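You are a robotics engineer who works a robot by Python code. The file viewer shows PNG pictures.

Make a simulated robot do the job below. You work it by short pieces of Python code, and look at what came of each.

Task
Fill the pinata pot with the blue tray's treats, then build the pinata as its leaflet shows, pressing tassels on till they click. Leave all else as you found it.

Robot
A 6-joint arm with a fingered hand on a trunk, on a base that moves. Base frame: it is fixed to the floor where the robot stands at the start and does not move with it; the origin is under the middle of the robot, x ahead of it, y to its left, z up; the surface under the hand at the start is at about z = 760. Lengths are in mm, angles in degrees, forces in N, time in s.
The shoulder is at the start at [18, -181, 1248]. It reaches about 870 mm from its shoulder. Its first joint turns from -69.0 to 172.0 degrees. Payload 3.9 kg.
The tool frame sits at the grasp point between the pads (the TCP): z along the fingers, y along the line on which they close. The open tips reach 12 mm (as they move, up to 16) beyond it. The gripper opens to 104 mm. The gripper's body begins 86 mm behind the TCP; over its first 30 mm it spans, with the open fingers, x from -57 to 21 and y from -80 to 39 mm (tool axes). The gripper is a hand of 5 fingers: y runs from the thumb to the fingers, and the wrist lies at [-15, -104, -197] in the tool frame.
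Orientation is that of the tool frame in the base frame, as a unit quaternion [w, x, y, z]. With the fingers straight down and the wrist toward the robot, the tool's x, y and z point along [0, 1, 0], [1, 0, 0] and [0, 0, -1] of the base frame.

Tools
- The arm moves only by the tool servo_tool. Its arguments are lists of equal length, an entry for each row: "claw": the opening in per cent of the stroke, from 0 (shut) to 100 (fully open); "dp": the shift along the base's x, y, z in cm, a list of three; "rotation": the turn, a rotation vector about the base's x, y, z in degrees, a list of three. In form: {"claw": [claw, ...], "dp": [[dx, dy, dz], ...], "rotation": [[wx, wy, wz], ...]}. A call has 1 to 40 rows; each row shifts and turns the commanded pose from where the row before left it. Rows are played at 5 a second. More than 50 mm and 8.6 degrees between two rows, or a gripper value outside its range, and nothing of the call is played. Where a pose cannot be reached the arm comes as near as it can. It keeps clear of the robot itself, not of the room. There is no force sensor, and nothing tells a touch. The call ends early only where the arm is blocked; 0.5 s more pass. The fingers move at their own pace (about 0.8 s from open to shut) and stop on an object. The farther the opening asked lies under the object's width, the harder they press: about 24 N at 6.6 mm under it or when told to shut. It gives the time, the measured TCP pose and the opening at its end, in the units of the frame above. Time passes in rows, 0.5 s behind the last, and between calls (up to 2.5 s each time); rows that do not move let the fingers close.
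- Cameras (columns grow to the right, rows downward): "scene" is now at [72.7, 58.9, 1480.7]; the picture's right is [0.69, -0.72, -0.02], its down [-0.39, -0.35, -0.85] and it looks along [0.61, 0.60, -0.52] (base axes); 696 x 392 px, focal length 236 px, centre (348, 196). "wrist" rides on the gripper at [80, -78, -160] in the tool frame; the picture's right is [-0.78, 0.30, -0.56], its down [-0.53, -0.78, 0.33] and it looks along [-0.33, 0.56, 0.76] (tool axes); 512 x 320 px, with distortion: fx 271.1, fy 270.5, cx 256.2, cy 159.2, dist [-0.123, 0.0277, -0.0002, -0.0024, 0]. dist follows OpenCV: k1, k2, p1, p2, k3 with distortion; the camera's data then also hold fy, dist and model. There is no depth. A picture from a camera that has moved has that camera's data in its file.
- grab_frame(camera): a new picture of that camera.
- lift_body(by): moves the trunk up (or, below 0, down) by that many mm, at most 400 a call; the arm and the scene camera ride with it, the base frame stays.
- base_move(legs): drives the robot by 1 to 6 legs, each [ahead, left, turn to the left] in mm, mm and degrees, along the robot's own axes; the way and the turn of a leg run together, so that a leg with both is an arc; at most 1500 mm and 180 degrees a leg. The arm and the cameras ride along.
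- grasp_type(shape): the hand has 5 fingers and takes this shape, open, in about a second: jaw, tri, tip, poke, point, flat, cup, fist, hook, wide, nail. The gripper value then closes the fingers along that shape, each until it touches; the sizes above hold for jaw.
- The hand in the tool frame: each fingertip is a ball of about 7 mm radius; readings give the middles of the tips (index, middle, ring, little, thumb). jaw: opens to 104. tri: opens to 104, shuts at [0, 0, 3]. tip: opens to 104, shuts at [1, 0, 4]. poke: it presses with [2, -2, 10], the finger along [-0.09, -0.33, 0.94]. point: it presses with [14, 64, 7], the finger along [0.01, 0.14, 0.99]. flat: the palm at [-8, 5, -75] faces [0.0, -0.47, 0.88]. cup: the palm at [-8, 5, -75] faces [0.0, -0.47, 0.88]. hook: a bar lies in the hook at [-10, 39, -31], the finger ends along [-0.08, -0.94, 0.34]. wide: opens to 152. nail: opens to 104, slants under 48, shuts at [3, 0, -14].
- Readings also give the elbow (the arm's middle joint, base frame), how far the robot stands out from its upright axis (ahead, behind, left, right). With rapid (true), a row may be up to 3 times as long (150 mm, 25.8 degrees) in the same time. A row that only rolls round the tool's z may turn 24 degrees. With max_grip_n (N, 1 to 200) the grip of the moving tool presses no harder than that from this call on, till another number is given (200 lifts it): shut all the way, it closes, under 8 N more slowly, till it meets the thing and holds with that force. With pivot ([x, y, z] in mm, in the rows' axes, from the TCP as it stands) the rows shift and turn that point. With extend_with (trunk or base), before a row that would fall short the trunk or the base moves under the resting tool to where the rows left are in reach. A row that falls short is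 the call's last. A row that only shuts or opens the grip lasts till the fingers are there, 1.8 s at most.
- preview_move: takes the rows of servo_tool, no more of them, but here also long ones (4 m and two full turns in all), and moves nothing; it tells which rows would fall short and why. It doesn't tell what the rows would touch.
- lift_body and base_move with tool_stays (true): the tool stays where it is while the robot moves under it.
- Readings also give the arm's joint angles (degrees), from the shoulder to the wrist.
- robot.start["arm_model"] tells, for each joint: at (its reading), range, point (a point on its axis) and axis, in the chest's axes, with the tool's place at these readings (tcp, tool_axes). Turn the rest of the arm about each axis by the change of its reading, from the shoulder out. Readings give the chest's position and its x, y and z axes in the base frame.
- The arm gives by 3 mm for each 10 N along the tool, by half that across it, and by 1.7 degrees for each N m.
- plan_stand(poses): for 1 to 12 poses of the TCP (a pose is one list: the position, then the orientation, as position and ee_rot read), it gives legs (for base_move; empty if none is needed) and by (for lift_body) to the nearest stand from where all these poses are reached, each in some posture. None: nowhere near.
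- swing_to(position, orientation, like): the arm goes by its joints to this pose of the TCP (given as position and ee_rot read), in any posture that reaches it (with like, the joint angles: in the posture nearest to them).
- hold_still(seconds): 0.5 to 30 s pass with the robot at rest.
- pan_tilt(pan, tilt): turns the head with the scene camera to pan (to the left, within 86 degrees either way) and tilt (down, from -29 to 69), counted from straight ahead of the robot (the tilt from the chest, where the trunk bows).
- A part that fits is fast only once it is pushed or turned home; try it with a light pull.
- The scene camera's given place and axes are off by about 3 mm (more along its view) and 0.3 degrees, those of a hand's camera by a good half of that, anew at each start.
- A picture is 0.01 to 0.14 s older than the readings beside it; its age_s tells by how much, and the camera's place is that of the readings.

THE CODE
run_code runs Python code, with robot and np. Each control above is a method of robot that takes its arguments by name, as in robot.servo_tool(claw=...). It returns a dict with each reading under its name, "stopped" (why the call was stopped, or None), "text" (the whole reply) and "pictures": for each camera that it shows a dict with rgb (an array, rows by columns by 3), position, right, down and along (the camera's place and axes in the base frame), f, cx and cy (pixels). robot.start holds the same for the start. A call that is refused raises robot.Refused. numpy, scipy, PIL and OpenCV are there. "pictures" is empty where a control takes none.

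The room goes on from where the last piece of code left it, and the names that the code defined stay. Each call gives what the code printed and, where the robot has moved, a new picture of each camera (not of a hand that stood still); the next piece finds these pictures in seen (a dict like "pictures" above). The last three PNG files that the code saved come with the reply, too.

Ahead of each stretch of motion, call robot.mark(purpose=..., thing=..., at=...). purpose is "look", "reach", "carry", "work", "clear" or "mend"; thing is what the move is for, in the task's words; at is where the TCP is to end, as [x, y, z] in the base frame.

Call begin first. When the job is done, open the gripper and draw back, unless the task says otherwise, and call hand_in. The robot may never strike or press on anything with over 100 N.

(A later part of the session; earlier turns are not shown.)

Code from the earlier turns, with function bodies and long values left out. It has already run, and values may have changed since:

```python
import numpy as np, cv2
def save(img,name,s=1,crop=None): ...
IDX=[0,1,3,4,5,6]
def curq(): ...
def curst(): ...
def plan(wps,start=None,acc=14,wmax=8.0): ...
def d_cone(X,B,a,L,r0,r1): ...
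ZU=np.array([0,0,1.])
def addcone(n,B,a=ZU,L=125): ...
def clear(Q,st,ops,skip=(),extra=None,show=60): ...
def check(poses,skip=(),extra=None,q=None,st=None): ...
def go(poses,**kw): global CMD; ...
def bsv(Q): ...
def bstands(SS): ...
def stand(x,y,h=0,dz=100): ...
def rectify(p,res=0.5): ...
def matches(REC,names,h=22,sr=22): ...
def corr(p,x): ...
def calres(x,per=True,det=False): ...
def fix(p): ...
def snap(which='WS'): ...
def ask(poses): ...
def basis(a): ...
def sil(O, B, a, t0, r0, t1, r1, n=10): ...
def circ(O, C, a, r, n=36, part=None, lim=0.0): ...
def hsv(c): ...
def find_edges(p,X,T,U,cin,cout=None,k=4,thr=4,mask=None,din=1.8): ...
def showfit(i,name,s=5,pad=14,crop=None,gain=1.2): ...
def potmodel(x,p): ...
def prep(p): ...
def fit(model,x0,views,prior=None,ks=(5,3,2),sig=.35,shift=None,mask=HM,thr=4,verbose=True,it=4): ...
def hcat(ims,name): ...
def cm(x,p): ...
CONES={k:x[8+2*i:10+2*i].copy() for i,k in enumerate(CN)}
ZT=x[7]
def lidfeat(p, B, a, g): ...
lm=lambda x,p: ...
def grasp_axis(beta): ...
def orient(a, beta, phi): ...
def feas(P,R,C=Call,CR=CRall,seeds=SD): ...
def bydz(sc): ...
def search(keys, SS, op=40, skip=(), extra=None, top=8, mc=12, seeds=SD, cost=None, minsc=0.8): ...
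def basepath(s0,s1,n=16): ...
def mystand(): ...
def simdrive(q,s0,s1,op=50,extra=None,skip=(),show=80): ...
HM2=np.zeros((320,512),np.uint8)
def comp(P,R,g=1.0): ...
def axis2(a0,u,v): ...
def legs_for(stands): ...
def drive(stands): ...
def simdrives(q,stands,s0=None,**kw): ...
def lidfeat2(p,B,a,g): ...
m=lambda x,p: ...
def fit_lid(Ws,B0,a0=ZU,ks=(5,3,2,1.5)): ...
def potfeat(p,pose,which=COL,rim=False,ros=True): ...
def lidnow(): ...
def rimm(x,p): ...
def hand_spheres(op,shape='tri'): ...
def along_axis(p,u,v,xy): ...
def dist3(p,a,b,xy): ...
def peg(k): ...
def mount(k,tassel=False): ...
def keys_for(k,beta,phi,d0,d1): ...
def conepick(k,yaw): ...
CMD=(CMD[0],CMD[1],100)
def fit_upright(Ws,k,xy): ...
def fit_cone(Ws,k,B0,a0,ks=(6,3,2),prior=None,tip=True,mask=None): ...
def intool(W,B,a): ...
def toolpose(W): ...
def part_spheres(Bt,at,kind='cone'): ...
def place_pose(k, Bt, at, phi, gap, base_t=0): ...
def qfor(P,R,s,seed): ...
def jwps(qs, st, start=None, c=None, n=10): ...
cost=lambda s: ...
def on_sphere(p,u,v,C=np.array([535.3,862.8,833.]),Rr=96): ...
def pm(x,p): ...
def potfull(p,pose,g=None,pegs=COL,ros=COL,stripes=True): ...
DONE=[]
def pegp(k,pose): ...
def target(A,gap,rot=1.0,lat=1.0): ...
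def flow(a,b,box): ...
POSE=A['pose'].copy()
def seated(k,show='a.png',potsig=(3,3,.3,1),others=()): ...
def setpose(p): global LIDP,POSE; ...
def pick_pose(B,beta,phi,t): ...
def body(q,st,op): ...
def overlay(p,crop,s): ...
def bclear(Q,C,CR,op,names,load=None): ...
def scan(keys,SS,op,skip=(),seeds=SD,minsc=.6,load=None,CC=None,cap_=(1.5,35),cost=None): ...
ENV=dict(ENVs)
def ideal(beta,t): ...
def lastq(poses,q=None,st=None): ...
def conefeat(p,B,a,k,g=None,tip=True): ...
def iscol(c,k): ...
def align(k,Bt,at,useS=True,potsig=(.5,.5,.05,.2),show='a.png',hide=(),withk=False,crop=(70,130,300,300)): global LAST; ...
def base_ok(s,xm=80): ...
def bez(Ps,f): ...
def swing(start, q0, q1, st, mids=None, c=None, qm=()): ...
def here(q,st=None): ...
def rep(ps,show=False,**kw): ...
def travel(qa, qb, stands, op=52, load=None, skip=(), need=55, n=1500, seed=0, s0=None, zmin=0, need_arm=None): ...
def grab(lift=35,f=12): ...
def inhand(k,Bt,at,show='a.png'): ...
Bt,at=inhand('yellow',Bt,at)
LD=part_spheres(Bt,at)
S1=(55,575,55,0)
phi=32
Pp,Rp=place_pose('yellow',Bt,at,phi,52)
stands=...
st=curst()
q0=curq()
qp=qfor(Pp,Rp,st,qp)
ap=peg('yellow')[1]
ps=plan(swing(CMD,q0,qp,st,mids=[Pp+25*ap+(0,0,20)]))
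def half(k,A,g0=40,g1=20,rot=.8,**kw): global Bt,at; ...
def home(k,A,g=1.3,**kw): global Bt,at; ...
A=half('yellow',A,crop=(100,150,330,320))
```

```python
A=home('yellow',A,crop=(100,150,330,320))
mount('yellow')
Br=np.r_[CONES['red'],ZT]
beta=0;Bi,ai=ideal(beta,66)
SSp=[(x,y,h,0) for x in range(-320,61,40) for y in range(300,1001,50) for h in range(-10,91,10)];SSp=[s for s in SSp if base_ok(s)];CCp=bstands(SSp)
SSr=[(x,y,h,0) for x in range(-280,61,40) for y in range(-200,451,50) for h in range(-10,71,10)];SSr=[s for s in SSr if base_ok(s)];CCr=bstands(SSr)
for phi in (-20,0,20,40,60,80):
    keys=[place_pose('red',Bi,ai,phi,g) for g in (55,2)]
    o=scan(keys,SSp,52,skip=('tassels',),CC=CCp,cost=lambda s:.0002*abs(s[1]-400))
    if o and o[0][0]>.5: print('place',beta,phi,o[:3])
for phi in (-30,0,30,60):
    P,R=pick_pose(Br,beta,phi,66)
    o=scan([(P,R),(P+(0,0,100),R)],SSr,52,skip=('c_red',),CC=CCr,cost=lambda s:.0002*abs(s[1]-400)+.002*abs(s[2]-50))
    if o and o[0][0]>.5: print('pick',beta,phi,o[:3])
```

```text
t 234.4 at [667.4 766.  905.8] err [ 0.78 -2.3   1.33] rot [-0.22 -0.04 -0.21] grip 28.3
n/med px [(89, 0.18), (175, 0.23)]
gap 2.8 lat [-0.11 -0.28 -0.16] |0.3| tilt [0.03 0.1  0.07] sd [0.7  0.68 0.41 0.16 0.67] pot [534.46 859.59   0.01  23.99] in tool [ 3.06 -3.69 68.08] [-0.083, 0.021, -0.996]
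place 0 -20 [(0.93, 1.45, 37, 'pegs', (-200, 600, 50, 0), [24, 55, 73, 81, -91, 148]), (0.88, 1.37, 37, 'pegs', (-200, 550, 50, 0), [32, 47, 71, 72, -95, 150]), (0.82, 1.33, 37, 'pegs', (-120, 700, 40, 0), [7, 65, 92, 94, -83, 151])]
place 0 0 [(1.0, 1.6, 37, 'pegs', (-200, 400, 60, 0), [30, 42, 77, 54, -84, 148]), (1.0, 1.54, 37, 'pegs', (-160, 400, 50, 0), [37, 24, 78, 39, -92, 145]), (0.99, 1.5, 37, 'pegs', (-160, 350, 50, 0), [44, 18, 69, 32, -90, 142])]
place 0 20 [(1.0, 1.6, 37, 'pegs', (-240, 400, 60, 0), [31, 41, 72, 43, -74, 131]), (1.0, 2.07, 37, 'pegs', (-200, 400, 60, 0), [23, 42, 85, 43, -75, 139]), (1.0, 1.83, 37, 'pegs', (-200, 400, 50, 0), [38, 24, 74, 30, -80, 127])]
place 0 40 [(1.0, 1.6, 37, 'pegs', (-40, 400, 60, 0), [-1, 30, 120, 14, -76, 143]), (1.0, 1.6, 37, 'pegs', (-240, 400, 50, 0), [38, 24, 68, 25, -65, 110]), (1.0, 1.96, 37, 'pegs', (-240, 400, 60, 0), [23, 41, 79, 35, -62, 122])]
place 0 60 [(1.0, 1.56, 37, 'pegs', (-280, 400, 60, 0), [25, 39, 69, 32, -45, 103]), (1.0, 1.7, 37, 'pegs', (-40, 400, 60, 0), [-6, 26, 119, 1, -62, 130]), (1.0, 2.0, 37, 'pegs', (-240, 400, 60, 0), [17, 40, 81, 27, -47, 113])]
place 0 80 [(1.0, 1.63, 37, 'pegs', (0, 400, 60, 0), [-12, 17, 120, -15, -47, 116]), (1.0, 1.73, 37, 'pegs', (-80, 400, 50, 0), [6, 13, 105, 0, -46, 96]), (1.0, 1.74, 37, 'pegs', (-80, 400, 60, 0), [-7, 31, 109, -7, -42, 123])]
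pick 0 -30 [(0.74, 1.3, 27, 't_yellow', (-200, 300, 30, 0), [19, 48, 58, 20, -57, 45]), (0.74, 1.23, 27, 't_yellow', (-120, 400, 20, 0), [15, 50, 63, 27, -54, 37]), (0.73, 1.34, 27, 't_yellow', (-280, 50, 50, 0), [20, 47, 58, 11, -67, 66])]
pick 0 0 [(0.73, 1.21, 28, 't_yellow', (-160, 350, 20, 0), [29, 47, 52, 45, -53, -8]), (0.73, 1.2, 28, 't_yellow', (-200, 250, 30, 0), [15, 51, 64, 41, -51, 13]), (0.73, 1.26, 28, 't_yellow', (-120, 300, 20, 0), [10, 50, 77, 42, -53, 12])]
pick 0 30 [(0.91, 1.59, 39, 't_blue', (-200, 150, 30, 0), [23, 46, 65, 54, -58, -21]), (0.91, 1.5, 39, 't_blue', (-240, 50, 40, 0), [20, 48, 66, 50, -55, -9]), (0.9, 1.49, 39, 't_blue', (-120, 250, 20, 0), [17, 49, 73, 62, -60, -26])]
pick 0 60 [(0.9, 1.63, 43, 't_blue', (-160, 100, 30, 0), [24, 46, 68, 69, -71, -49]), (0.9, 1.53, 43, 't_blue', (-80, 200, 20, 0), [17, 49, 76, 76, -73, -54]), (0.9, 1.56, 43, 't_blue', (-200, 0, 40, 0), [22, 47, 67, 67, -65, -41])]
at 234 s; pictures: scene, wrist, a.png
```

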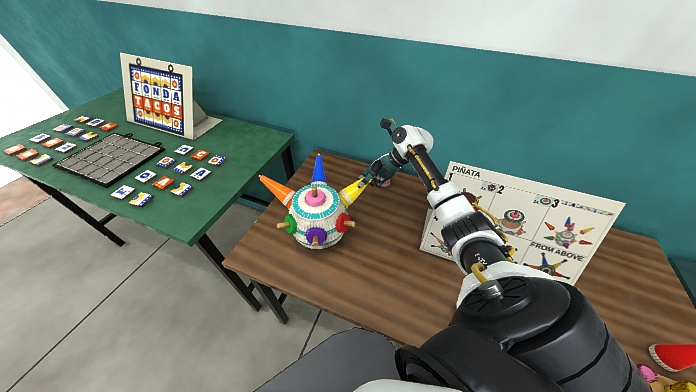

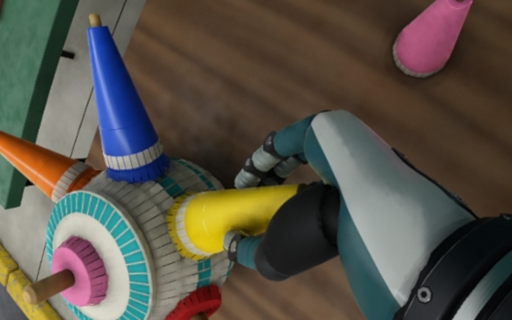

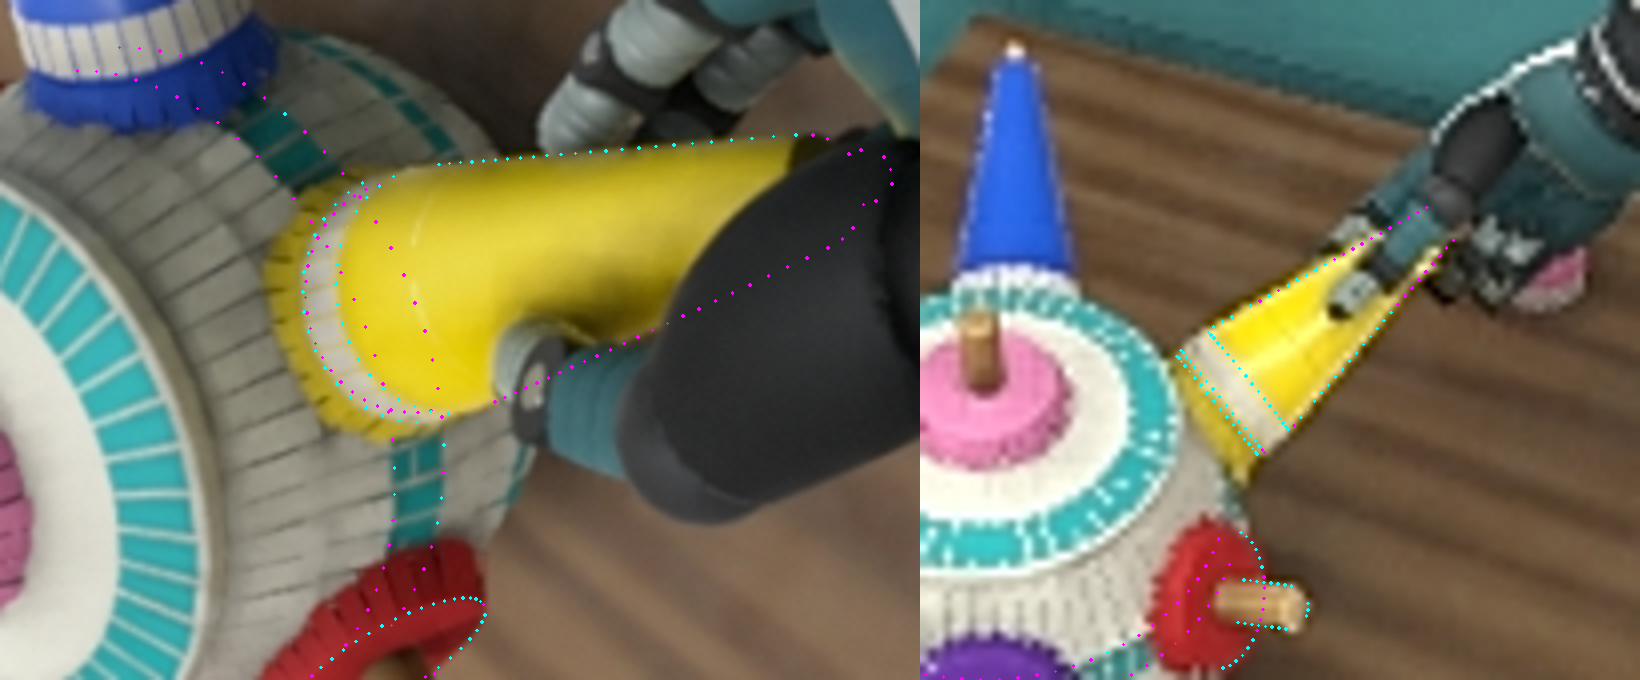

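```python
def release(k,d=80,op=52,along=None):
    P0,R0,_=CMD;Pr=P0+d*(peg(k)[1] if along is None else along);return (P0,R0,op),(Pr,R0,op),qfor(Pr,R0,curst(),curq())
beta=0;phi=20
Pk,Rk=pick_pose(Br,beta,phi,66)
print(scan([(Pk,Rk),(Pk+(0,0,100),Rk)],[(x,y,h,0) for x in range(-240,-79,20) for y in range(50,301,25) for h in (30,35,40,45)],52,skip=('c_red','tassels'),cost=lambda s:.0002*abs(s[1]-400)+.002*abs(s[2]-50)))
S1=(-200,150,35,0)
qk=qfor(Pk+(0,0,110),Rk,S1,np.array([23,46,0,65,54,-58,-21.]));print(qk[IDX].round(),bsv(qk[None]))
s0,s1,qr=release('yellow',78);st=curst()
for stands in ([S1],[(-110,480,45,0),S1]):
    qh=travel(qr,qk,stands)
    simdrives(qh,stands,op=52)
    ps=[s0]+plan([dict(p=s1[0],b=12)]+swing(s1,qr,qh,st),start=s0);rep(ps,True)
    Ph,Rh=here(qh,stand(*S1))
    ps2=plan(swing((Ph,Rh,52),qh,qk,stand(*S1)),start=(Ph,Rh,52));rep(ps2,q=qh,st=stand(*S1))
```

```text
[(0.92, 1.51, 58, 'table', (-200, 175, 30, 0), [20, 48, 67, 49, -55, -8]), (0.91, 1.57, 58, 'table', (-240, 50, 40, 0), [18, 46, 69, 40, -55, 6]), (0.91, 1.58, 58, 'table', (-220, 150, 30, 0), [27, 43, 61, 44, -57, -11]), (0.91, 1.59, 58, 'table', (-240, 100, 35, 0), [26, 43, 62, 42, -56, -5]), (0.91, 1.66, 58, 'table', (-200, 150, 30, 0), [20, 45, 69, 45, -57, -5])]
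[  0.  73.  87.  64. -52.  16.] [0.2]
travel [ 35.  62.  89.  64. -90.  34.] cost 618 clear 55 sv 0.31 here [ 769.  673. 1093.] there [ 510.   -2. 1093.]
drive {'leaflet': (49, 'hand')} maxx 49 legs 549 tcp end [ 510.02   -1.89 1092.98]
rows 12 ikerr 0.0001 margin 22 maxdq 7 qend [ 36.  62.  89.  64. -90.  34.] clear {'leaflet': (53, 2, 'arm'), 'pegs': (34, 0, 'hand'), 'c_yellow': (4, 0, 'hand')}
  sv min 0.31 j2 min 43
[[ 667  768  904   28   43   75   72  -87   55]
 [ 673  764  908   29   43   74   73  -88   54]
 [ 688  753  917   31   44   70   73  -89   51]
 [ 712  735  931   36   46   63   73  -92   47]
 [ 734  719  954   39   48   63   71  -93   43]
 [ 747  708  979   38   51   68   70  -92   42]
 [ 757  698 1004   37   53   73   69  -91   40]
 [ 764  689 1030   37   56   77   67  -91   38]
 [ 769  681 1055   36   58   82   66  -90   37]
 [ 771  676 1075   36   60   86   65  -90   35]
 [ 772  673 1087   36   62   88   64  -90   35]
 [ 772  672 1092   36   62   89   64  -90   34]]
rows 7 ikerr 0.0001 margin 27 maxdq 9 qend [  0.  73.  87.  64. -52.  16.] clear {'c_red': (47, 6, 'hand')}
  sv min 0.20 j2 min 63
travel [ 18.  57. 105.  52. -83.  38.] cost 535 clear 57 sv 0.34 here [ 704.  709. 1002.] there [ 461.   54. 1002.]
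drive {'c_yellow': (59, 'hand'), 'leaflet': (56, 'hand')} maxx 49 legs 549 tcp end [ 558.12  500.12 1002.24]
drive {} maxx -110 legs 642 tcp end [ 461.46   53.79 1002.24]
rows 13 ikerr 0.0002 margin 23 maxdq 7 qend [ 18.  57. 105.  52. -83.  38.] clear {'leaflet': (53, 2, 'arm'), 'pegs': (34, 0, 'hand'), 'c_yellow': (4, 0, 'hand')}
  sv min 0.34 j2 min 43
[[ 667  768  904   28   43   75   72  -87   55]
 [ 673  763  908   29   43   74   73  -88   54]
 [ 689  752  917   31   44   70   73  -89   51]
 [ 714  734  932   36   46   63   73  -92   47]
 [ 729  720  941   37   47   65   70  -92   44]
 [ 732  712  947   34   49   71   67  -90   43]
 [ 734  707  955   31   50   77   64  -89   42]
 [ 733  704  964   28   52   84   61  -88   41]
 [ 729  703  974   25   53   90   59  -86   40]
 [ 723  704  985   22   54   96   56  -85   39]
 [ 715  706  994   20   56  101   54  -84   39]
 [ 710  707  999   19   56  104   52  -83   38]
 [ 707  708 1002   18   57  105   52  -83   38]]
rows 7 ikerr 0.0002 margin 34 maxdq 8 qend [  0.  73.  87.  64. -52.  16.] clear {'c_red': (47, 5, 'hand')}
  sv min 0.20 j2 min 58
at 234 s; pictures: none, as the robot has not moved
```

```python
S1=(-210,160,30,0);stands=[(-110,480,45,0),S1]
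qk=qfor(Pk+(0,0,100),Rk,S1,np.array([23,46,0,65,54,-58,-21.]));print(qk[IDX].round(),bsv(qk[None]))
qh=travel(qr,qk,stands);simdrives(qh,stands,op=52)
ps=[s0]+plan([dict(p=s1[0],b=12)]+swing(s1,qr,qh,st),start=s0);rep(ps)
robot.mark(purpose='clear',thing='yellow cone',at=[float(v) for v in ps[-1][0]])
go(ps)
pose,W,S=seated('yellow')
```

```text
[ 24.  53.  77.  50. -67.  -0.] [0.41]
travel [ 28.  46.  97.  44. -86.  21.] cost 484 clear 58 sv 0.47 here [728. 738. 999.] there [474.  23. 999.]
drive {'c_yellow': (58, 'hand'), 'leaflet': (57, 'hand')} maxx 49 legs 549 tcp end [586.27 524.26 999.18]
drive {} maxx -110 legs 656 tcp end [474.    22.54 999.18]
rows 14 ikerr 0.0002 margin 23 maxdq 8 qend [ 28.  46.  97.  44. -86.  21.] clear {'leaflet': (53, 2, 'arm'), 'pegs': (34, 0, 'hand'), 'c_yellow': (4, 0, 'hand')}
  sv min 0.35 j2 min 43
t 238.4 at [ 728.9  735.5 1000.4] err [-2.06 -1.28  1.77] rot [-0.21 -0.11 -0.  ] grip 54.3
n/med px [(103, 0.12), (179, 0.17)]
gap 3.0 lat [-0.22 -0.52 -0.29] el 25.4 az -35.9 sd [0.71 0.69 0.57 0.31 0.58] pot [535.65 859.05  -0.04  24.1 ]
at 238 s; pictures: scene, wrist, a.png
```

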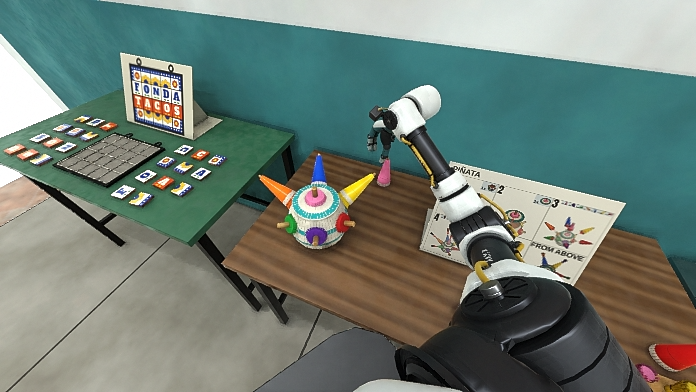

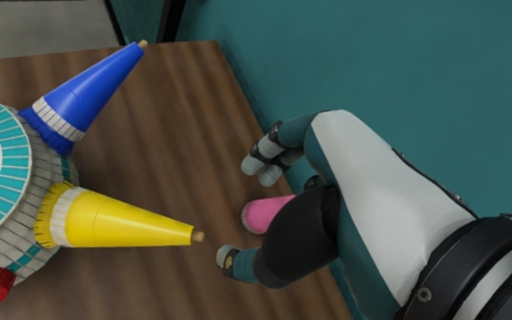

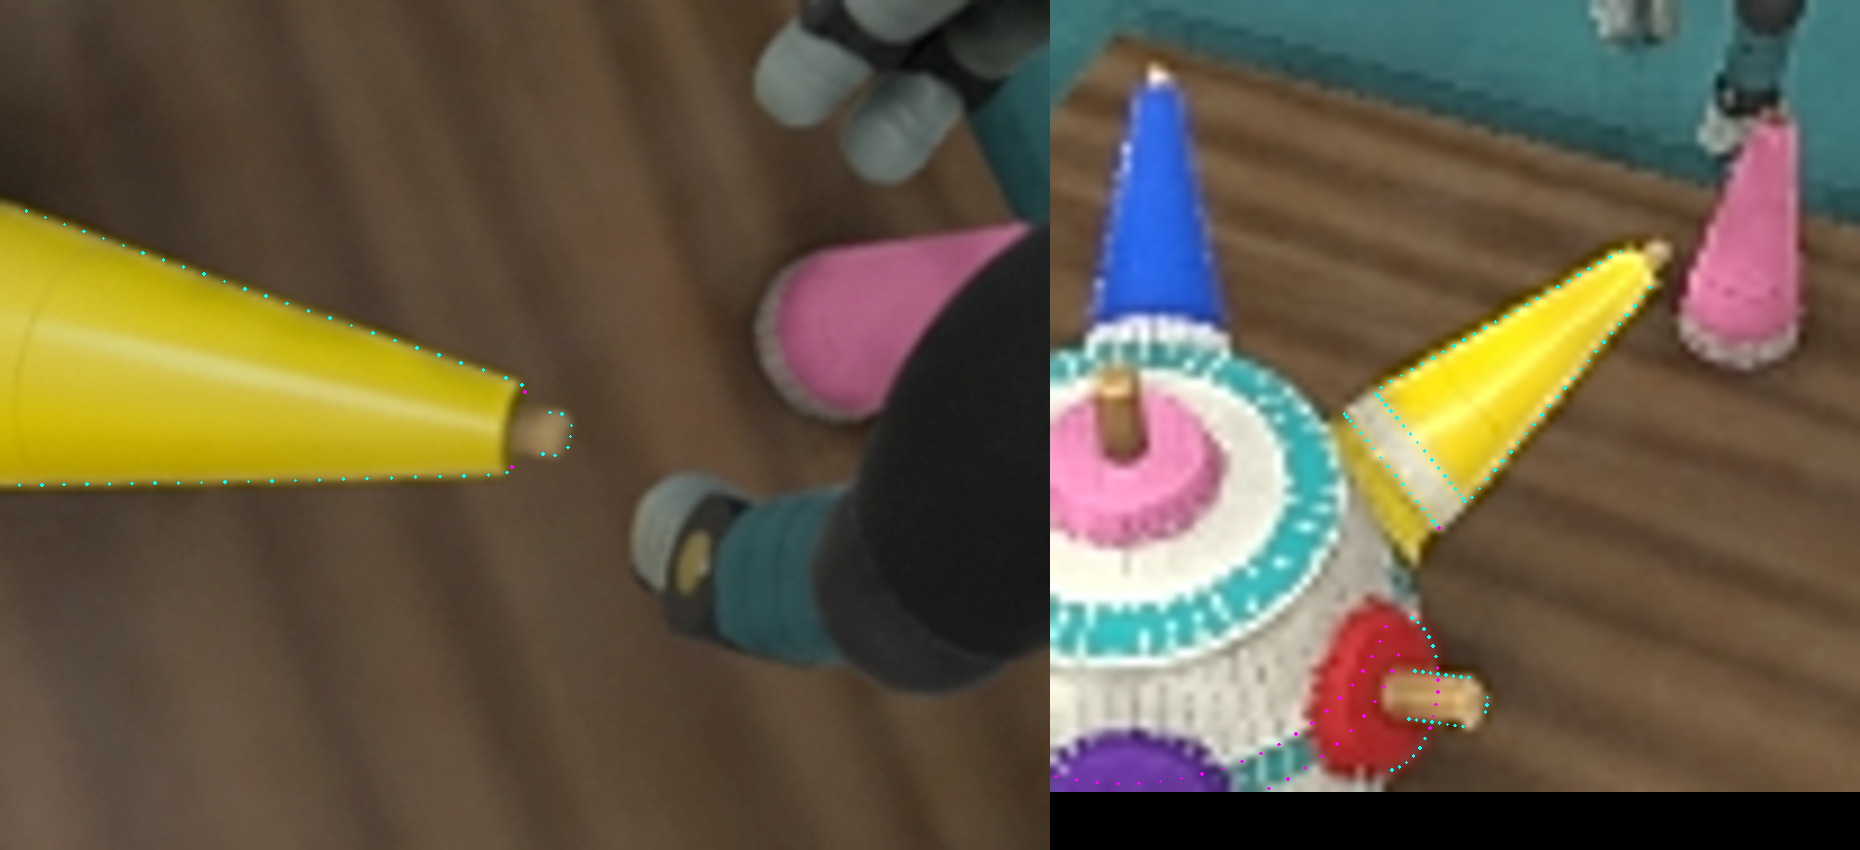

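```python
DONE.append('yellow');setpose((pose+POSE)/2)
robot.mark(purpose='reach',thing='red cone',at=[float(v) for v in Pk])
drive([s[:3] for s in stands])
W1,S=snap()
ps=plan([dict(p=Pk+(0,0,135),R=Rk,b=50),dict(p=Pk+(0,0,85))]);rep(ps)
go(ps)
W2,S2=snap()
B=fit_upright([W2],'red',CONES['red']);print(B)
showfit(0,'a.png',4);save(W1['rgb'],'w1.png',2)
```

```text
base [-205.4, 161.7, 29.8] tcp [479.4, 22.7, 999.0] t 242.9 grip 54.3
rows 7 ikerr 0.0001 margin 30 maxdq 6 qend [ 21.  53.  77.  51. -65.  -0.] clear {'c_red': (28, 6, 'hand')}
  sv min 0.39 j2 min 47
t 244.6 at [519.7 -99.3 913.7] err [-1.53 -0.08 -1.07] rot [ 0.12 -0.23  0.2 ] grip 54.3
n/med px [(87, 0.13)]
[520.22 -99.18 761.  ]
at 245 s; pictures: scene, wrist, a.png, w1.png
```

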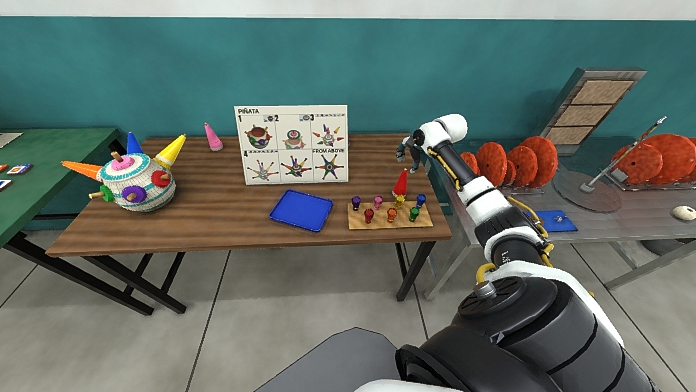

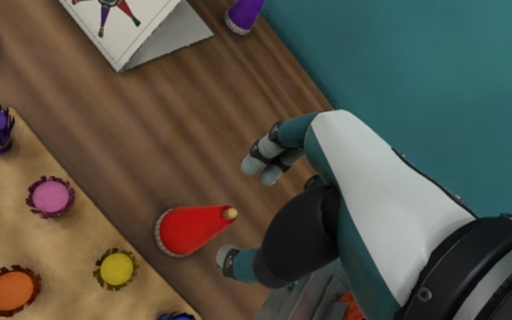

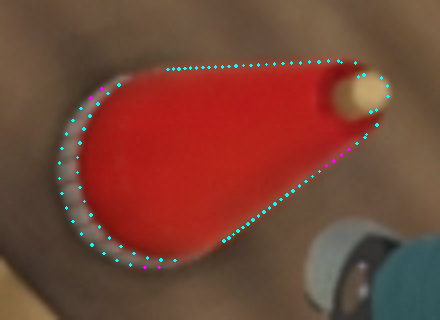

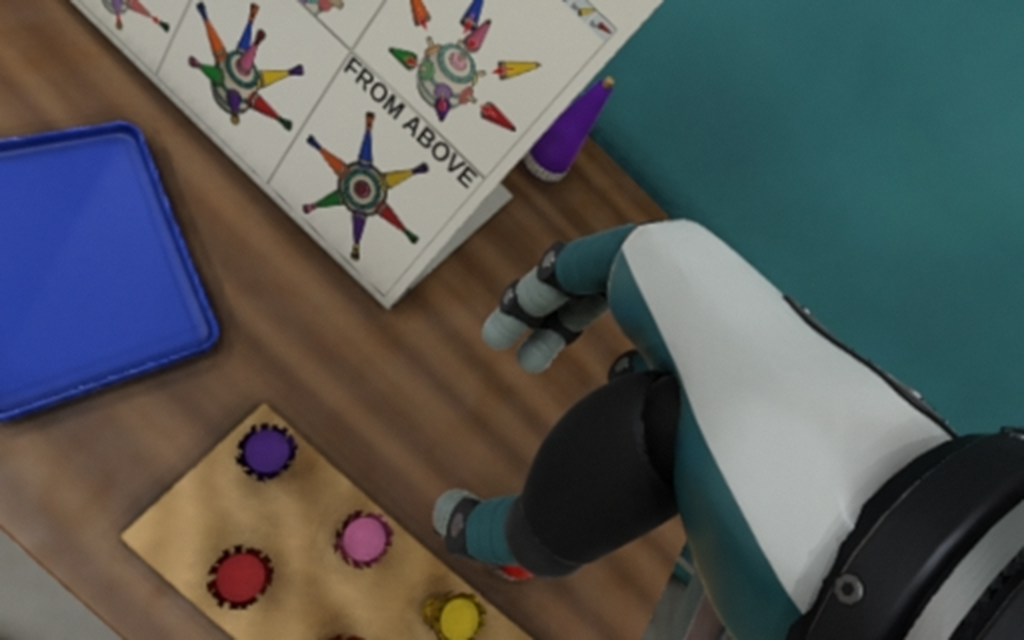

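```python
def down_grab(k,B,beta,phi,t=66,lift=35,dy=2.0):
    global Bt,at
    B=np.r_[B[:2],ZT];CONES[k]=B[:2];addcone('c_'+k,B,ZU,129)
    Pk,Rk=pick_pose(B,beta,phi,t);Pk=Pk+dy*Rk[:,1]
    ps=plan([dict(p=Pk,R=Rk,v=25)]);Q=rep(ps);m=clear(Q,curst(),CMD[2]*1.04);assert min(v[0] for v in m.values())>1.5,m
    go(ps);W=snap('W')
    B2,a,sd=fit_cone([W],k,B,ZU,tip=False,mask=HM2,ks=(8,6,3,2),prior=lambda B_,a_:np.r_[(B_[2]-ZT)/1,np.degrees(a_[:2])/1.5])
    Bt,at=intool(W,B2,a);g=Bt+t*at;print('base',B2,a.round(3).tolist(),'grasp in tool',g)
    if abs(g[0])>4 or abs(g[1]+2)>4 or a[2]<.9995: showfit(0,'a.png',4,crop=(100,100,340,320));raise RuntimeError('not centred')
    robot.mark(purpose='carry',thing='%s cone onto its peg'%k,at=[float(v) for v in peg(k)[0]+68*peg(k)[1]])
    grab(lift);ENV.pop('c_'+k)
    Bt,at=inhand(k,Bt,at)
down_grab('red',B,beta,phi)
```

```text
rows 5 ikerr 0.0001 margin 51 maxdq 3 qend [ 22.  46.  66.  47. -56.  -8.] clear {'table': (58, 4, 'hand'), 'c_red': (7, 4, 'hand'), 't_yellow': (35, 4, 'hand'), 't_blue': (42, 4, 'hand')}
  sv min 0.42 j2 min 46
t 245.9 at [520.8 -97.2 827.7] err [-1.3   1.3  -2.07] rot [ 0.19 -0.13  0.2 ] grip 54.3
n/med px [(48, 0.13)]
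base [520.52 -98.8  760.67] [0.001, 0.006, 1.0] grasp in tool [-1.35  0.25  1.84]
t 248.5 at [520.7 -97.3 863.7] err [-1.4   1.2  -1.07] rot [ 0.19 -0.13  0.11] grip 28.0
[[8.7, 20.5, 3.5], [-8.8, 20.1, 4.0], [-24.9, -6.1, -64.5], [-37.0, -7.7, -69.1], [-0.1, -23.4, 2.5]]
n/med px [(60, 0.13)]
in tool [-0.08 -3.55 68.  ] [-0.018, 0.024, -1.0] world axis [0.027, -0.01, 1.0] sd [0.39 0.21 1.16 0.47 0.81]
at 248 s; pictures: scene, wrist, a.png
```

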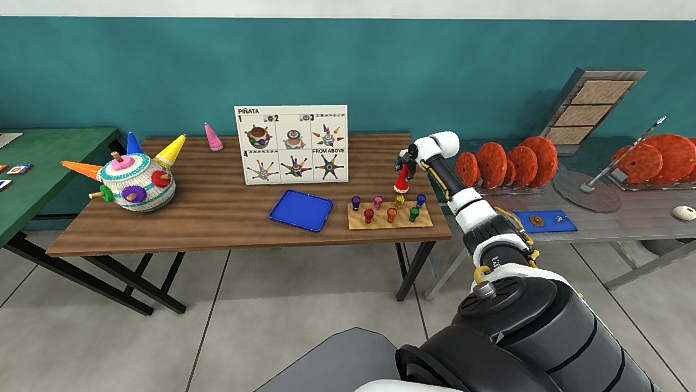

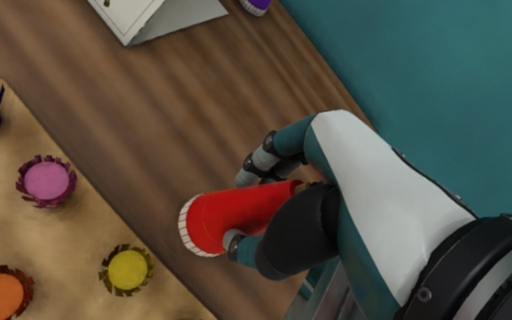

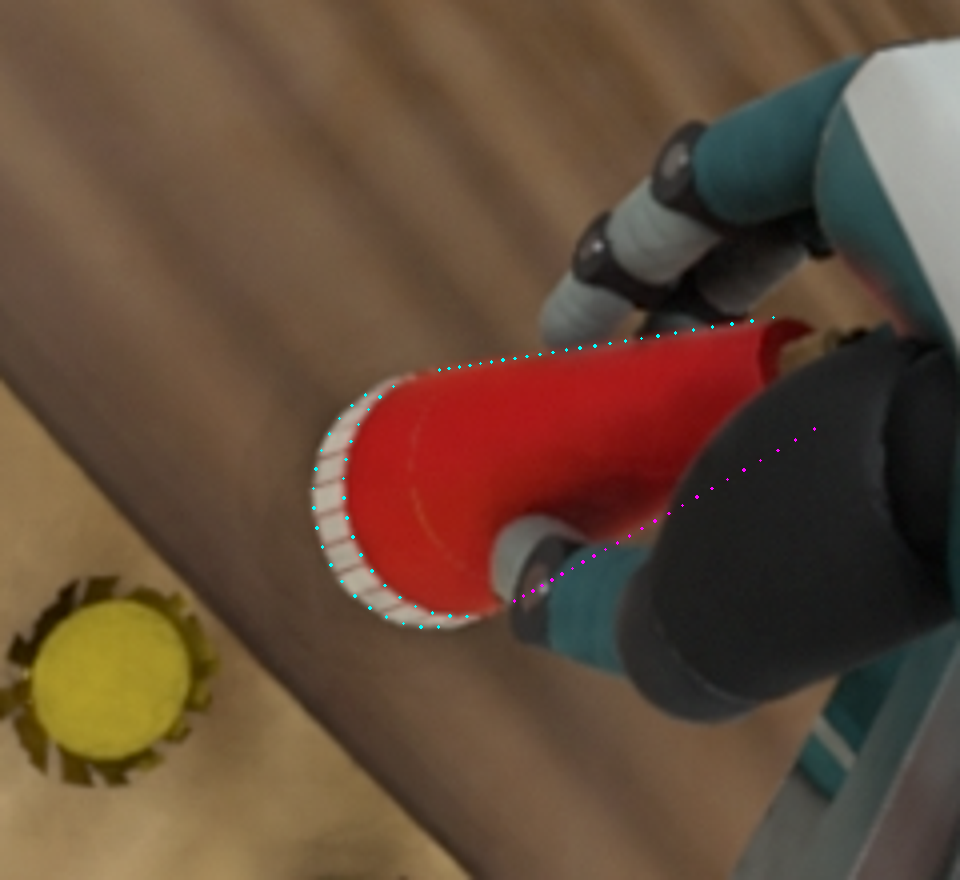

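```python
LD=part_spheres(Bt,at);st=curst();q0=curq()
SS=[(x,y,h,0) for x in range(-220,-19,20) for y in range(400,701,25) for h in (30,40,50)];CC=bstands(SS)
for phi in (30,45,60,75):
    keys=[place_pose('red',Bt,at,phi,g) for g in (90,2)]
    print(phi,scan(keys,SS,52,skip=('tassels',),CC=CC,cost=lambda s:.0003*np.hypot(s[0]+100,s[1]-550))[:3])
```

```text
30 [(1.0, 1.87, 37, 'pegs', (-100, 550, 40, 0), [7, 39, 115, 41, -79, 131]), (0.99, 1.67, 37, 'pegs', (-80, 550, 40, 0), [4, 40, 119, 39, -79, 134]), (0.99, 1.55, 37, 'pegs', (-120, 550, 30, 0), [24, 17, 101, 29, -90, 112])]
45 [(1.0, 1.83, 37, 'pegs', (-100, 550, 40, 0), [2, 38, 117, 32, -68, 122]), (0.99, 1.57, 37, 'pegs', (-80, 550, 40, 0), [-1, 38, 120, 30, -69, 124]), (0.99, 2.07, 37, 'pegs', (-120, 550, 40, 0), [5, 38, 113, 34, -68, 119])]
60 [(1.0, 1.83, 36, 'pegs', (-100, 550, 40, 0), [-3, 38, 117, 25, -56, 113]), (0.99, 1.51, 37, 'pegs', (-120, 550, 30, 0), [15, 17, 106, 24, -66, 89]), (0.99, 2.08, 37, 'pegs', (-120, 550, 40, 0), [0, 38, 113, 27, -55, 110])]
75 [(1.0, 1.83, 36, 'pegs', (-100, 550, 40, 0), [-7, 37, 115, 19, -42, 104]), (0.99, 1.72, 37, 'pegs', (-80, 550, 40, 0), [-10, 36, 118, 16, -42, 106]), (0.99, 1.57, 37, 'pegs', (-120, 550, 30, 0), [11, 18, 106, 26, -53, 77])]
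at 248 s; pictures: none, as the robot has not moved
```

```python
def carry_plan(k,stands,phi,seed,gap=52,up=90,op=35,need=55,pre=(25,20)):
    global Pp,Rp,qp,qh,LD
    LD=part_spheres(Bt,at);st=curst();q0=curq();S1=stands[-1]
    Pp,Rp=place_pose(k,Bt,at,phi,gap);qp=qfor(Pp,Rp,S1,np.insert(np.array(seed,float),2,0));print('qp',qp[IDX].round(),Pp)
    qh=travel(q0,qp,stands,op=op,load=LD,need=need);simdrives(qh,stands,op=op,extra=LD)
    ps=plan(swing(CMD,q0,qh,st,mids=[CMD[0]+(0,0,up)]));Q=rep(ps,extra=LD)
    Ph,Rh=here(qh,stand(*S1));ap=peg(k)[1]
    ps2=plan(swing((Ph,Rh,0),qh,qp,stand(*S1),mids=[Pp+pre[0]*ap+(0,0,pre[1])]),start=(Ph,Rh,0));rep(ps2,q=qh,st=stand(*S1),extra=LD)
    return ps
def carry_go(k,ps,stands,pre=(25,20),**kw):
    global qp
    go(ps);drive([s[:3] for s in stands])
    st=curst();q0=curq();qp=qfor(Pp,Rp,st,qp);ap=peg(k)[1]
    ps=plan(swing(CMD,q0,qp,st,mids=[Pp+pre[0]*ap+(0,0,pre[1])]));ps[-1]=(Pp,Rp,0);rep(ps,extra=LD);go(ps)
    return align(k,Bt,at,potsig=(1,1,.2,.4),withk=True,**kw)
stands=[(-110,550,40,0)]
ps=carry_plan('red',stands,55,[0,38,113,27,-55,110])
```

```text
qp [  6.  27. 110.  23. -63. 107.] [516.39 653.32 924.43]
travel [ 11.  45. 103.  47. -63.  67.] cost 619 clear 55 sv 0.52 here [450.  93. 938.] there [548. 599. 938.]
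drive {'t_purple': (55, 'load'), 'pegs': (67, 'load')} maxx -110 legs 653 tcp end [547.64 598.64 937.71]
rows 10 ikerr 0.0002 margin 41 maxdq 12 qend [ 11.  45. 103.  47. -63.  67.] clear {'table': (27, 0, 'load'), 't_purple': (48, 6, 'load'), 't_pink': (44, 4, 'load'), 't_yellow': (32, 1, 'load'), 't_blue': (50, 0, 'load')}
  sv min 0.40 j2 min 45
rows 8 ikerr 0.0001 margin 33 maxdq 8 qend [  6.  27. 110.  23. -63. 107.] clear {'pot': (42, 7, 'load'), 'pegs': (3, 7, 'load')}
  sv min 0.52 j2 min 27
at 248 s; pictures: none, as the robot has not moved
```

```python
A=carry_go('red',ps,stands,crop=(100,150,330,320))
```

```text
t 251.6 at [448.4  96.6 936.3] err [-2.69 -0.23 -0.53] rot [ 0.27 -0.07 -0.03] grip 28.0
base [-117.3, 553.1, 40.1] tcp [544.6, 604.9, 935.2] t 254.7 grip 29.1
rows 8 ikerr 0.0001 margin 33 maxdq 9 qend [  6.  29. 110.  24. -63. 108.] clear {'pot': (42, 7, 'load'), 'pegs': (3, 7, 'load')}
  sv min 0.52 j2 min 29
t 256.6 at [516.3 653.  924.7] err [-0.09 -0.32  0.27] rot [ 0.01 -0.14  0.05] grip 28.7
n/med px [(125, 0.24), (143, 0.14)]
gap 54.4 lat [-1.23 -0.88 -2.17] |2.6| tilt [1.12 0.14 0.56] sd [0.6  0.68 0.51 0.18 0.53] pot [535.87 859.19  -0.02  24.01] in tool [-0.32 -3.26 67.46] [-0.012, 0.005, -1.0]
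at 257 s; pictures: scene, wrist, a.png
```

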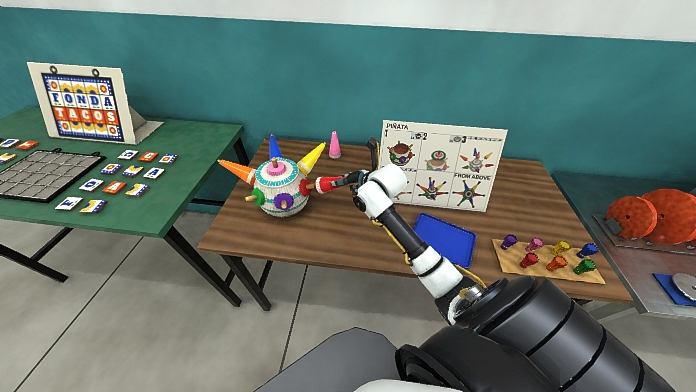

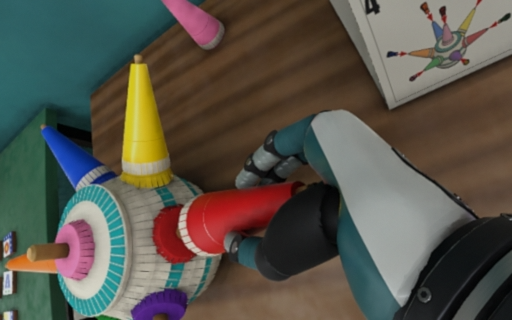

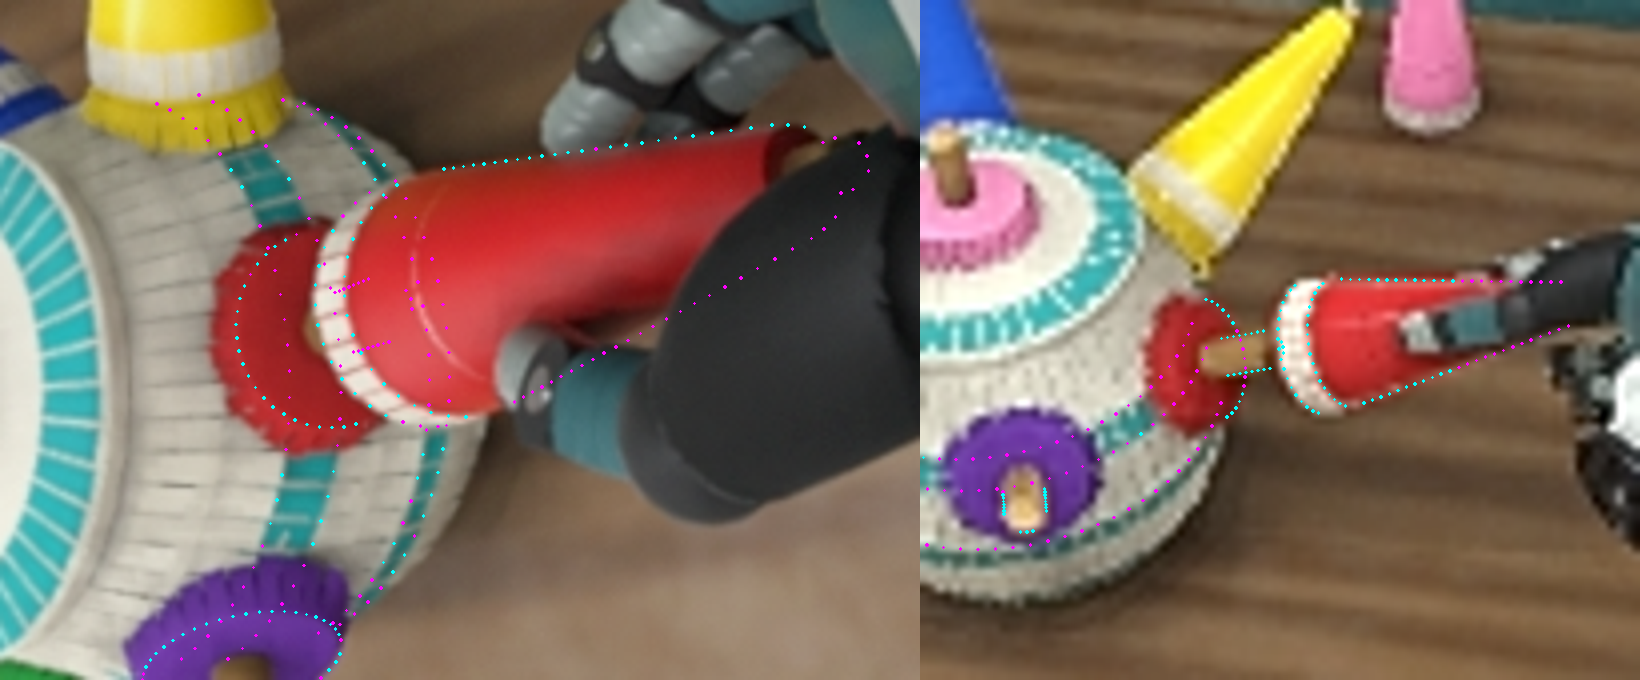

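```python
A=half('red',A,crop=(100,150,330,320))
if np.linalg.norm(A['lat'])<1.6 and A['gap']<23: A=home('red',A,g=1.5,crop=(100,150,330,320))
```

```text
rows 6 ikerr 0.0000 margin 35 maxdq 1 qend [ 10.  21. 104.  20. -62. 103.] clear {'pegs': (41, 5, 'hand')}
t 258.2 at [522.3 685.6 911.2] err [ 0.88  0.79 -0.03] rot [-0.11 -0.    0.04] grip 28.7
n/med px [(103, 0.2), (116, 0.18)]
gap 18.9 lat [0.25 0.04 0.15] |0.3| tilt [-0.42 -0.13 -0.38] sd [0.47 0.63 0.52 0.2  0.55] pot [535.03 859.23   0.    23.99] in tool [-0.45 -3.52 68.58] [-0.02, 0.019, -1.0]
t 259.5 at [522.3 698.8 905. ] err [-0.45 -1.79  0.94] rot [-0.11  0.05 -0.18] grip 28.7
n/med px [(91, 0.23), (113, 0.15)]
gap 3.1 lat [ 0.06 -0.15 -0.31] |0.4| tilt [-0.14 -0.19 -0.44] sd [0.68 0.78 0.54 0.2  0.54] pot [535.22 859.61  -0.    23.84] in tool [-0.69 -3.54 68.63] [-0.013, 0.021, -1.0]
at 260 s; pictures: scene, wrist, a.png
```

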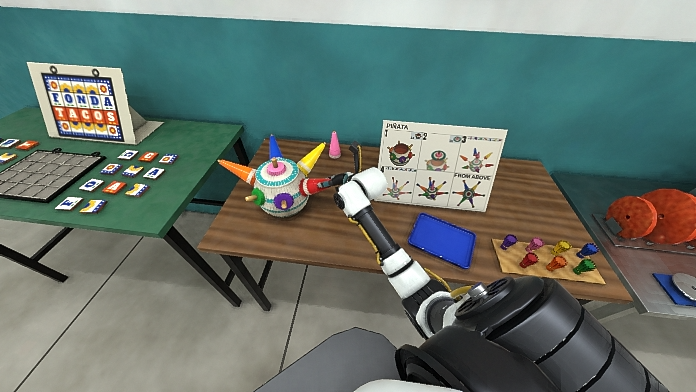

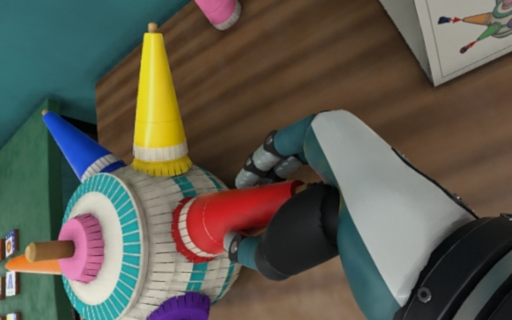

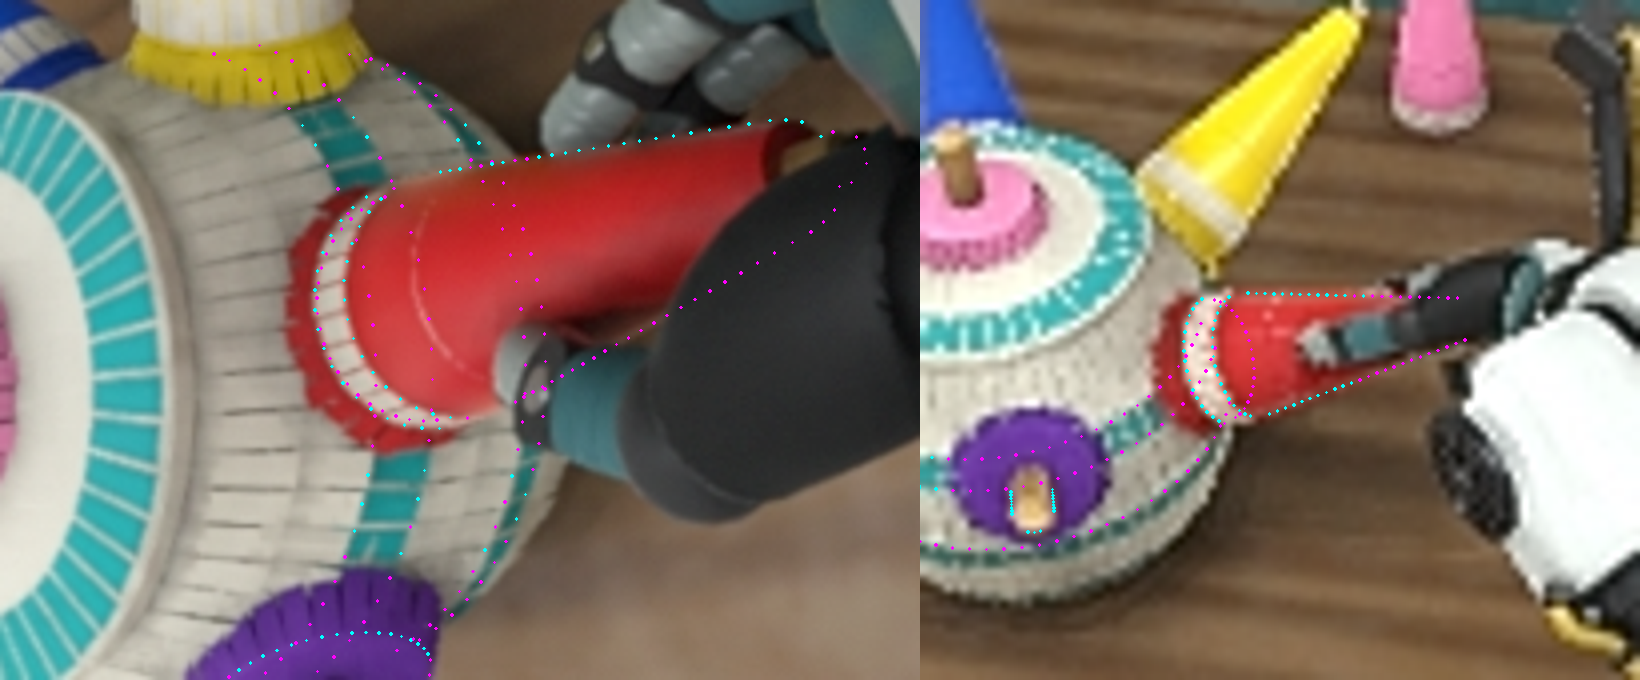

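```python
mount('red');setpose((A['pose']+POSE)/2)
def selfclear(beta,t,op=54):
    Bi,ai=ideal(beta,t);H=hand_spheres(op);return float((d_cone(H[:,:3],Bi,ai,129,29,6)-H[:,3]).min())
for t in (66,72,78,85): print(t,[(b,round(selfclear(b,t))) for b in (0,-10,-20,-30,-35,-40,-45,-50,-60)])
Bp=np.r_[858.9,108.2,ZT];CONES['purple']=Bp[:2];addcone('c_purple',Bp,ZU,129)
SSr=[(x,y,h,0) for x in (0,30,55,75) for y in range(-50,301,25) for h in range(10,81,5)];SSr=[s for s in SSr if base_ok(s)];CCr=bstands(SSr)
for beta in (-40,-50,-60):
  for phi in (55,65,75,85):
    P,R=pick_pose(Bp,beta,phi,72)
    o=scan([(P,R),(P+(0,0,40),R),(P-80*R[:,2],R),(P+(-30,-110,50),R)],SSr,52,skip=('c_purple',),CC=CCr,cap_=(1.5,45))
    if o and o[0][0]>.3: print(beta,phi,o[:2])
SSp=[(x,y,h,0) for x in range(-440,61,40) for y in range(400,1501,50) for h in range(-40,91,10)];SSp=[s for s in SSp if base_ok(s)];CCp=bstands(SSp)
for k in ('purple','green'):
  Bi,ai=ideal(-45,72)
  for phi in range(-90,121,30):
    keys=[place_pose(k,Bi,ai,phi,g) for g in (70,2)]
    o=scan(keys,SSp,52,skip=('tassels',),CC=CCp,cost=lambda s:.0002*np.hypot(s[1]-700,s[0]+100))
    if o and o[0][0]>.5: print('place',k,phi,o[:2])
```

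```text
66 [(0, 7), (-10, 2), (-20, -9), (-30, -9), (-35, -5), (-40, -2), (-45, 1), (-50, 4), (-60, 7)]
72 [(0, 8), (-10, 3), (-20, -5), (-30, -6), (-35, -4), (-40, -1), (-45, 3), (-50, 6), (-60, 8)]
78 [(0, 9), (-10, 5), (-20, 0), (-30, -2), (-35, -1), (-40, 1), (-45, 4), (-50, 7), (-60, 9)]
85 [(0, 11), (-10, 9), (-20, 5), (-30, 3), (-35, 3), (-40, 4), (-45, 6), (-50, 8), (-60, 11)]
-40 65 [(0.37, 0.99, 16, 'leaflet', (75, 225, 40, 0), [30, 49, 49, 89, -62, -122]), (0.37, 0.84, 16, 'leaflet', (75, 150, 45, 0), [21, 50, 61, 88, -54, -110])]
-40 75 [(0.56, 0.91, 25, 'leaflet', (75, 150, 45, 0), [33, 49, 45, 90, -67, -128]), (0.56, 0.9, 25, 'leaflet', (75, 75, 50, 0), [26, 49, 55, 89, -60, -118])]
-40 85 [(0.49, 0.73, 33, 'leaflet', (75, 75, 55, 0), [29, 54, 41, 98, -70, -134]), (0.43, 0.65, 33, 'leaflet', (75, 100, 55, 0), [28, 56, 39, 101, -71, -137])]
-50 75 [(0.38, 0.94, 17, 'leaflet', (75, 125, 45, 0), [31, 48, 45, 98, -64, -141]), (0.38, 1.01, 17, 'leaflet', (75, 100, 45, 0), [32, 46, 47, 95, -62, -139])]
place purple -90 [(0.95, 1.51, 36, 'pegs', (-240, 900, 20, 0), [2, 54, 90, 128, -63, 149]), (0.94, 1.77, 36, 'pegs', (-240, 950, 20, 0), [1, 59, 82, 136, -68, 142])]
place purple -60 [(0.94, 1.67, 36, 'pegs', (-240, 950, 20, 0), [6, 60, 92, 109, -75, 147]), (0.94, 1.53, 36, 'pegs', (-160, 1000, 10, 0), [4, 59, 99, 109, -79, 145])]
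place purple -30 [(0.82, 1.33, 36, 'pegs', (-320, 950, 30, 0), [13, 63, 87, 86, -85, 140]), (0.79, 1.27, 36, 'pegs', (-320, 900, 30, 0), [17, 55, 91, 78, -90, 146])]
place purple 0 [(0.73, 1.2, 36, 'pegs', (-400, 900, 40, 0), [23, 54, 81, 50, -97, 129]), (0.7, 1.19, 36, 'pegs', (-280, 1150, 20, 0), [16, 62, 83, 63, -92, 111])]
place purple 30 [(0.9, 1.54, 36, 'pegs', (-360, 1100, 20, 0), [34, 36, 76, 11, -92, 89]), (0.9, 1.52, 36, 'pegs', (-280, 1150, 0, 0), [41, 15, 76, -2, -92, 74])]
place purple 60 [(0.95, 1.62, 36, 'pegs', (-320, 850, 30, 0), [24, 5, 92, -43, -91, 84]), (0.94, 1.52, 36, 'pegs', (-320, 900, 30, 0), [20, 13, 97, -35, -92, 85])]
place purple 90 [(0.97, 1.67, 36, 'pegs', (-200, 800, 50, 0), [-9, 5, 115, -70, -90, 86]), (0.97, 1.6, 36, 'pegs', (-240, 750, 50, 0), [2, 4, 104, -71, -89, 85])]
place purple 120 [(0.98, 1.58, 36, 'pegs', (-160, 750, 60, 0), [-22, 4, 110, -95, -84, 88]), (0.98, 1.66, 36, 'pegs', (-200, 700, 60, 0), [-10, 5, 101, -93, -83, 86])]
place green -90 [(1.0, 2.17, 36, 'pegs', (-120, 700, 90, 0), [-17, 12, 111, -63, -73, -45]), (1.0, 1.53, 36, 'pegs', (-80, 700, 90, 0), [-16, 3, 112, -71, -71, -48])]
place green -60 [(0.99, 1.59, 36, 'pegs', (-120, 650, 90, 0), [-7, 18, 120, -30, -88, -80]), (0.99, 1.58, 36, 'pegs', (-160, 700, 80, 0), [-6, 15, 120, -27, -82, -88])]
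place green -30 [(0.96, 1.6, 36, 'pegs', (-280, 650, 60, 0), [38, 5, 78, -10, -91, -132]), (0.96, 1.73, 36, 'pegs', (-240, 550, 70, 0), [43, 6, 69, -12, -89, -123])]
place green 0 [(0.65, 1.03, 36, 'pegs', (-160, 500, 70, 0), [66, -1, 33, -9, -100, -134]), (0.6, 0.96, 36, 'pegs', (-240, 550, 70, 0), [63, 8, 37, -5, -101, -141])]
place green 60 [(0.61, 1.15, 36, 'pegs', (-120, 1500, -10, 0), [38, 5, 68, -49, -98, 102]), (0.61, 1.15, 36, 'pegs', (0, 1500, -20, 0), [25, -3, 89, -55, -97, 91])]
place green 90 [(0.85, 1.52, 36, 'pegs', (-160, 1450, 0, 0), [31, 6, 63, -71, -92, 98]), (0.84, 1.56, 36, 'pegs', (-120, 1500, 0, 0), [24, 13, 73, -64, -92, 95])]
at 260 s; pictures: none, as the robot has not moved
```

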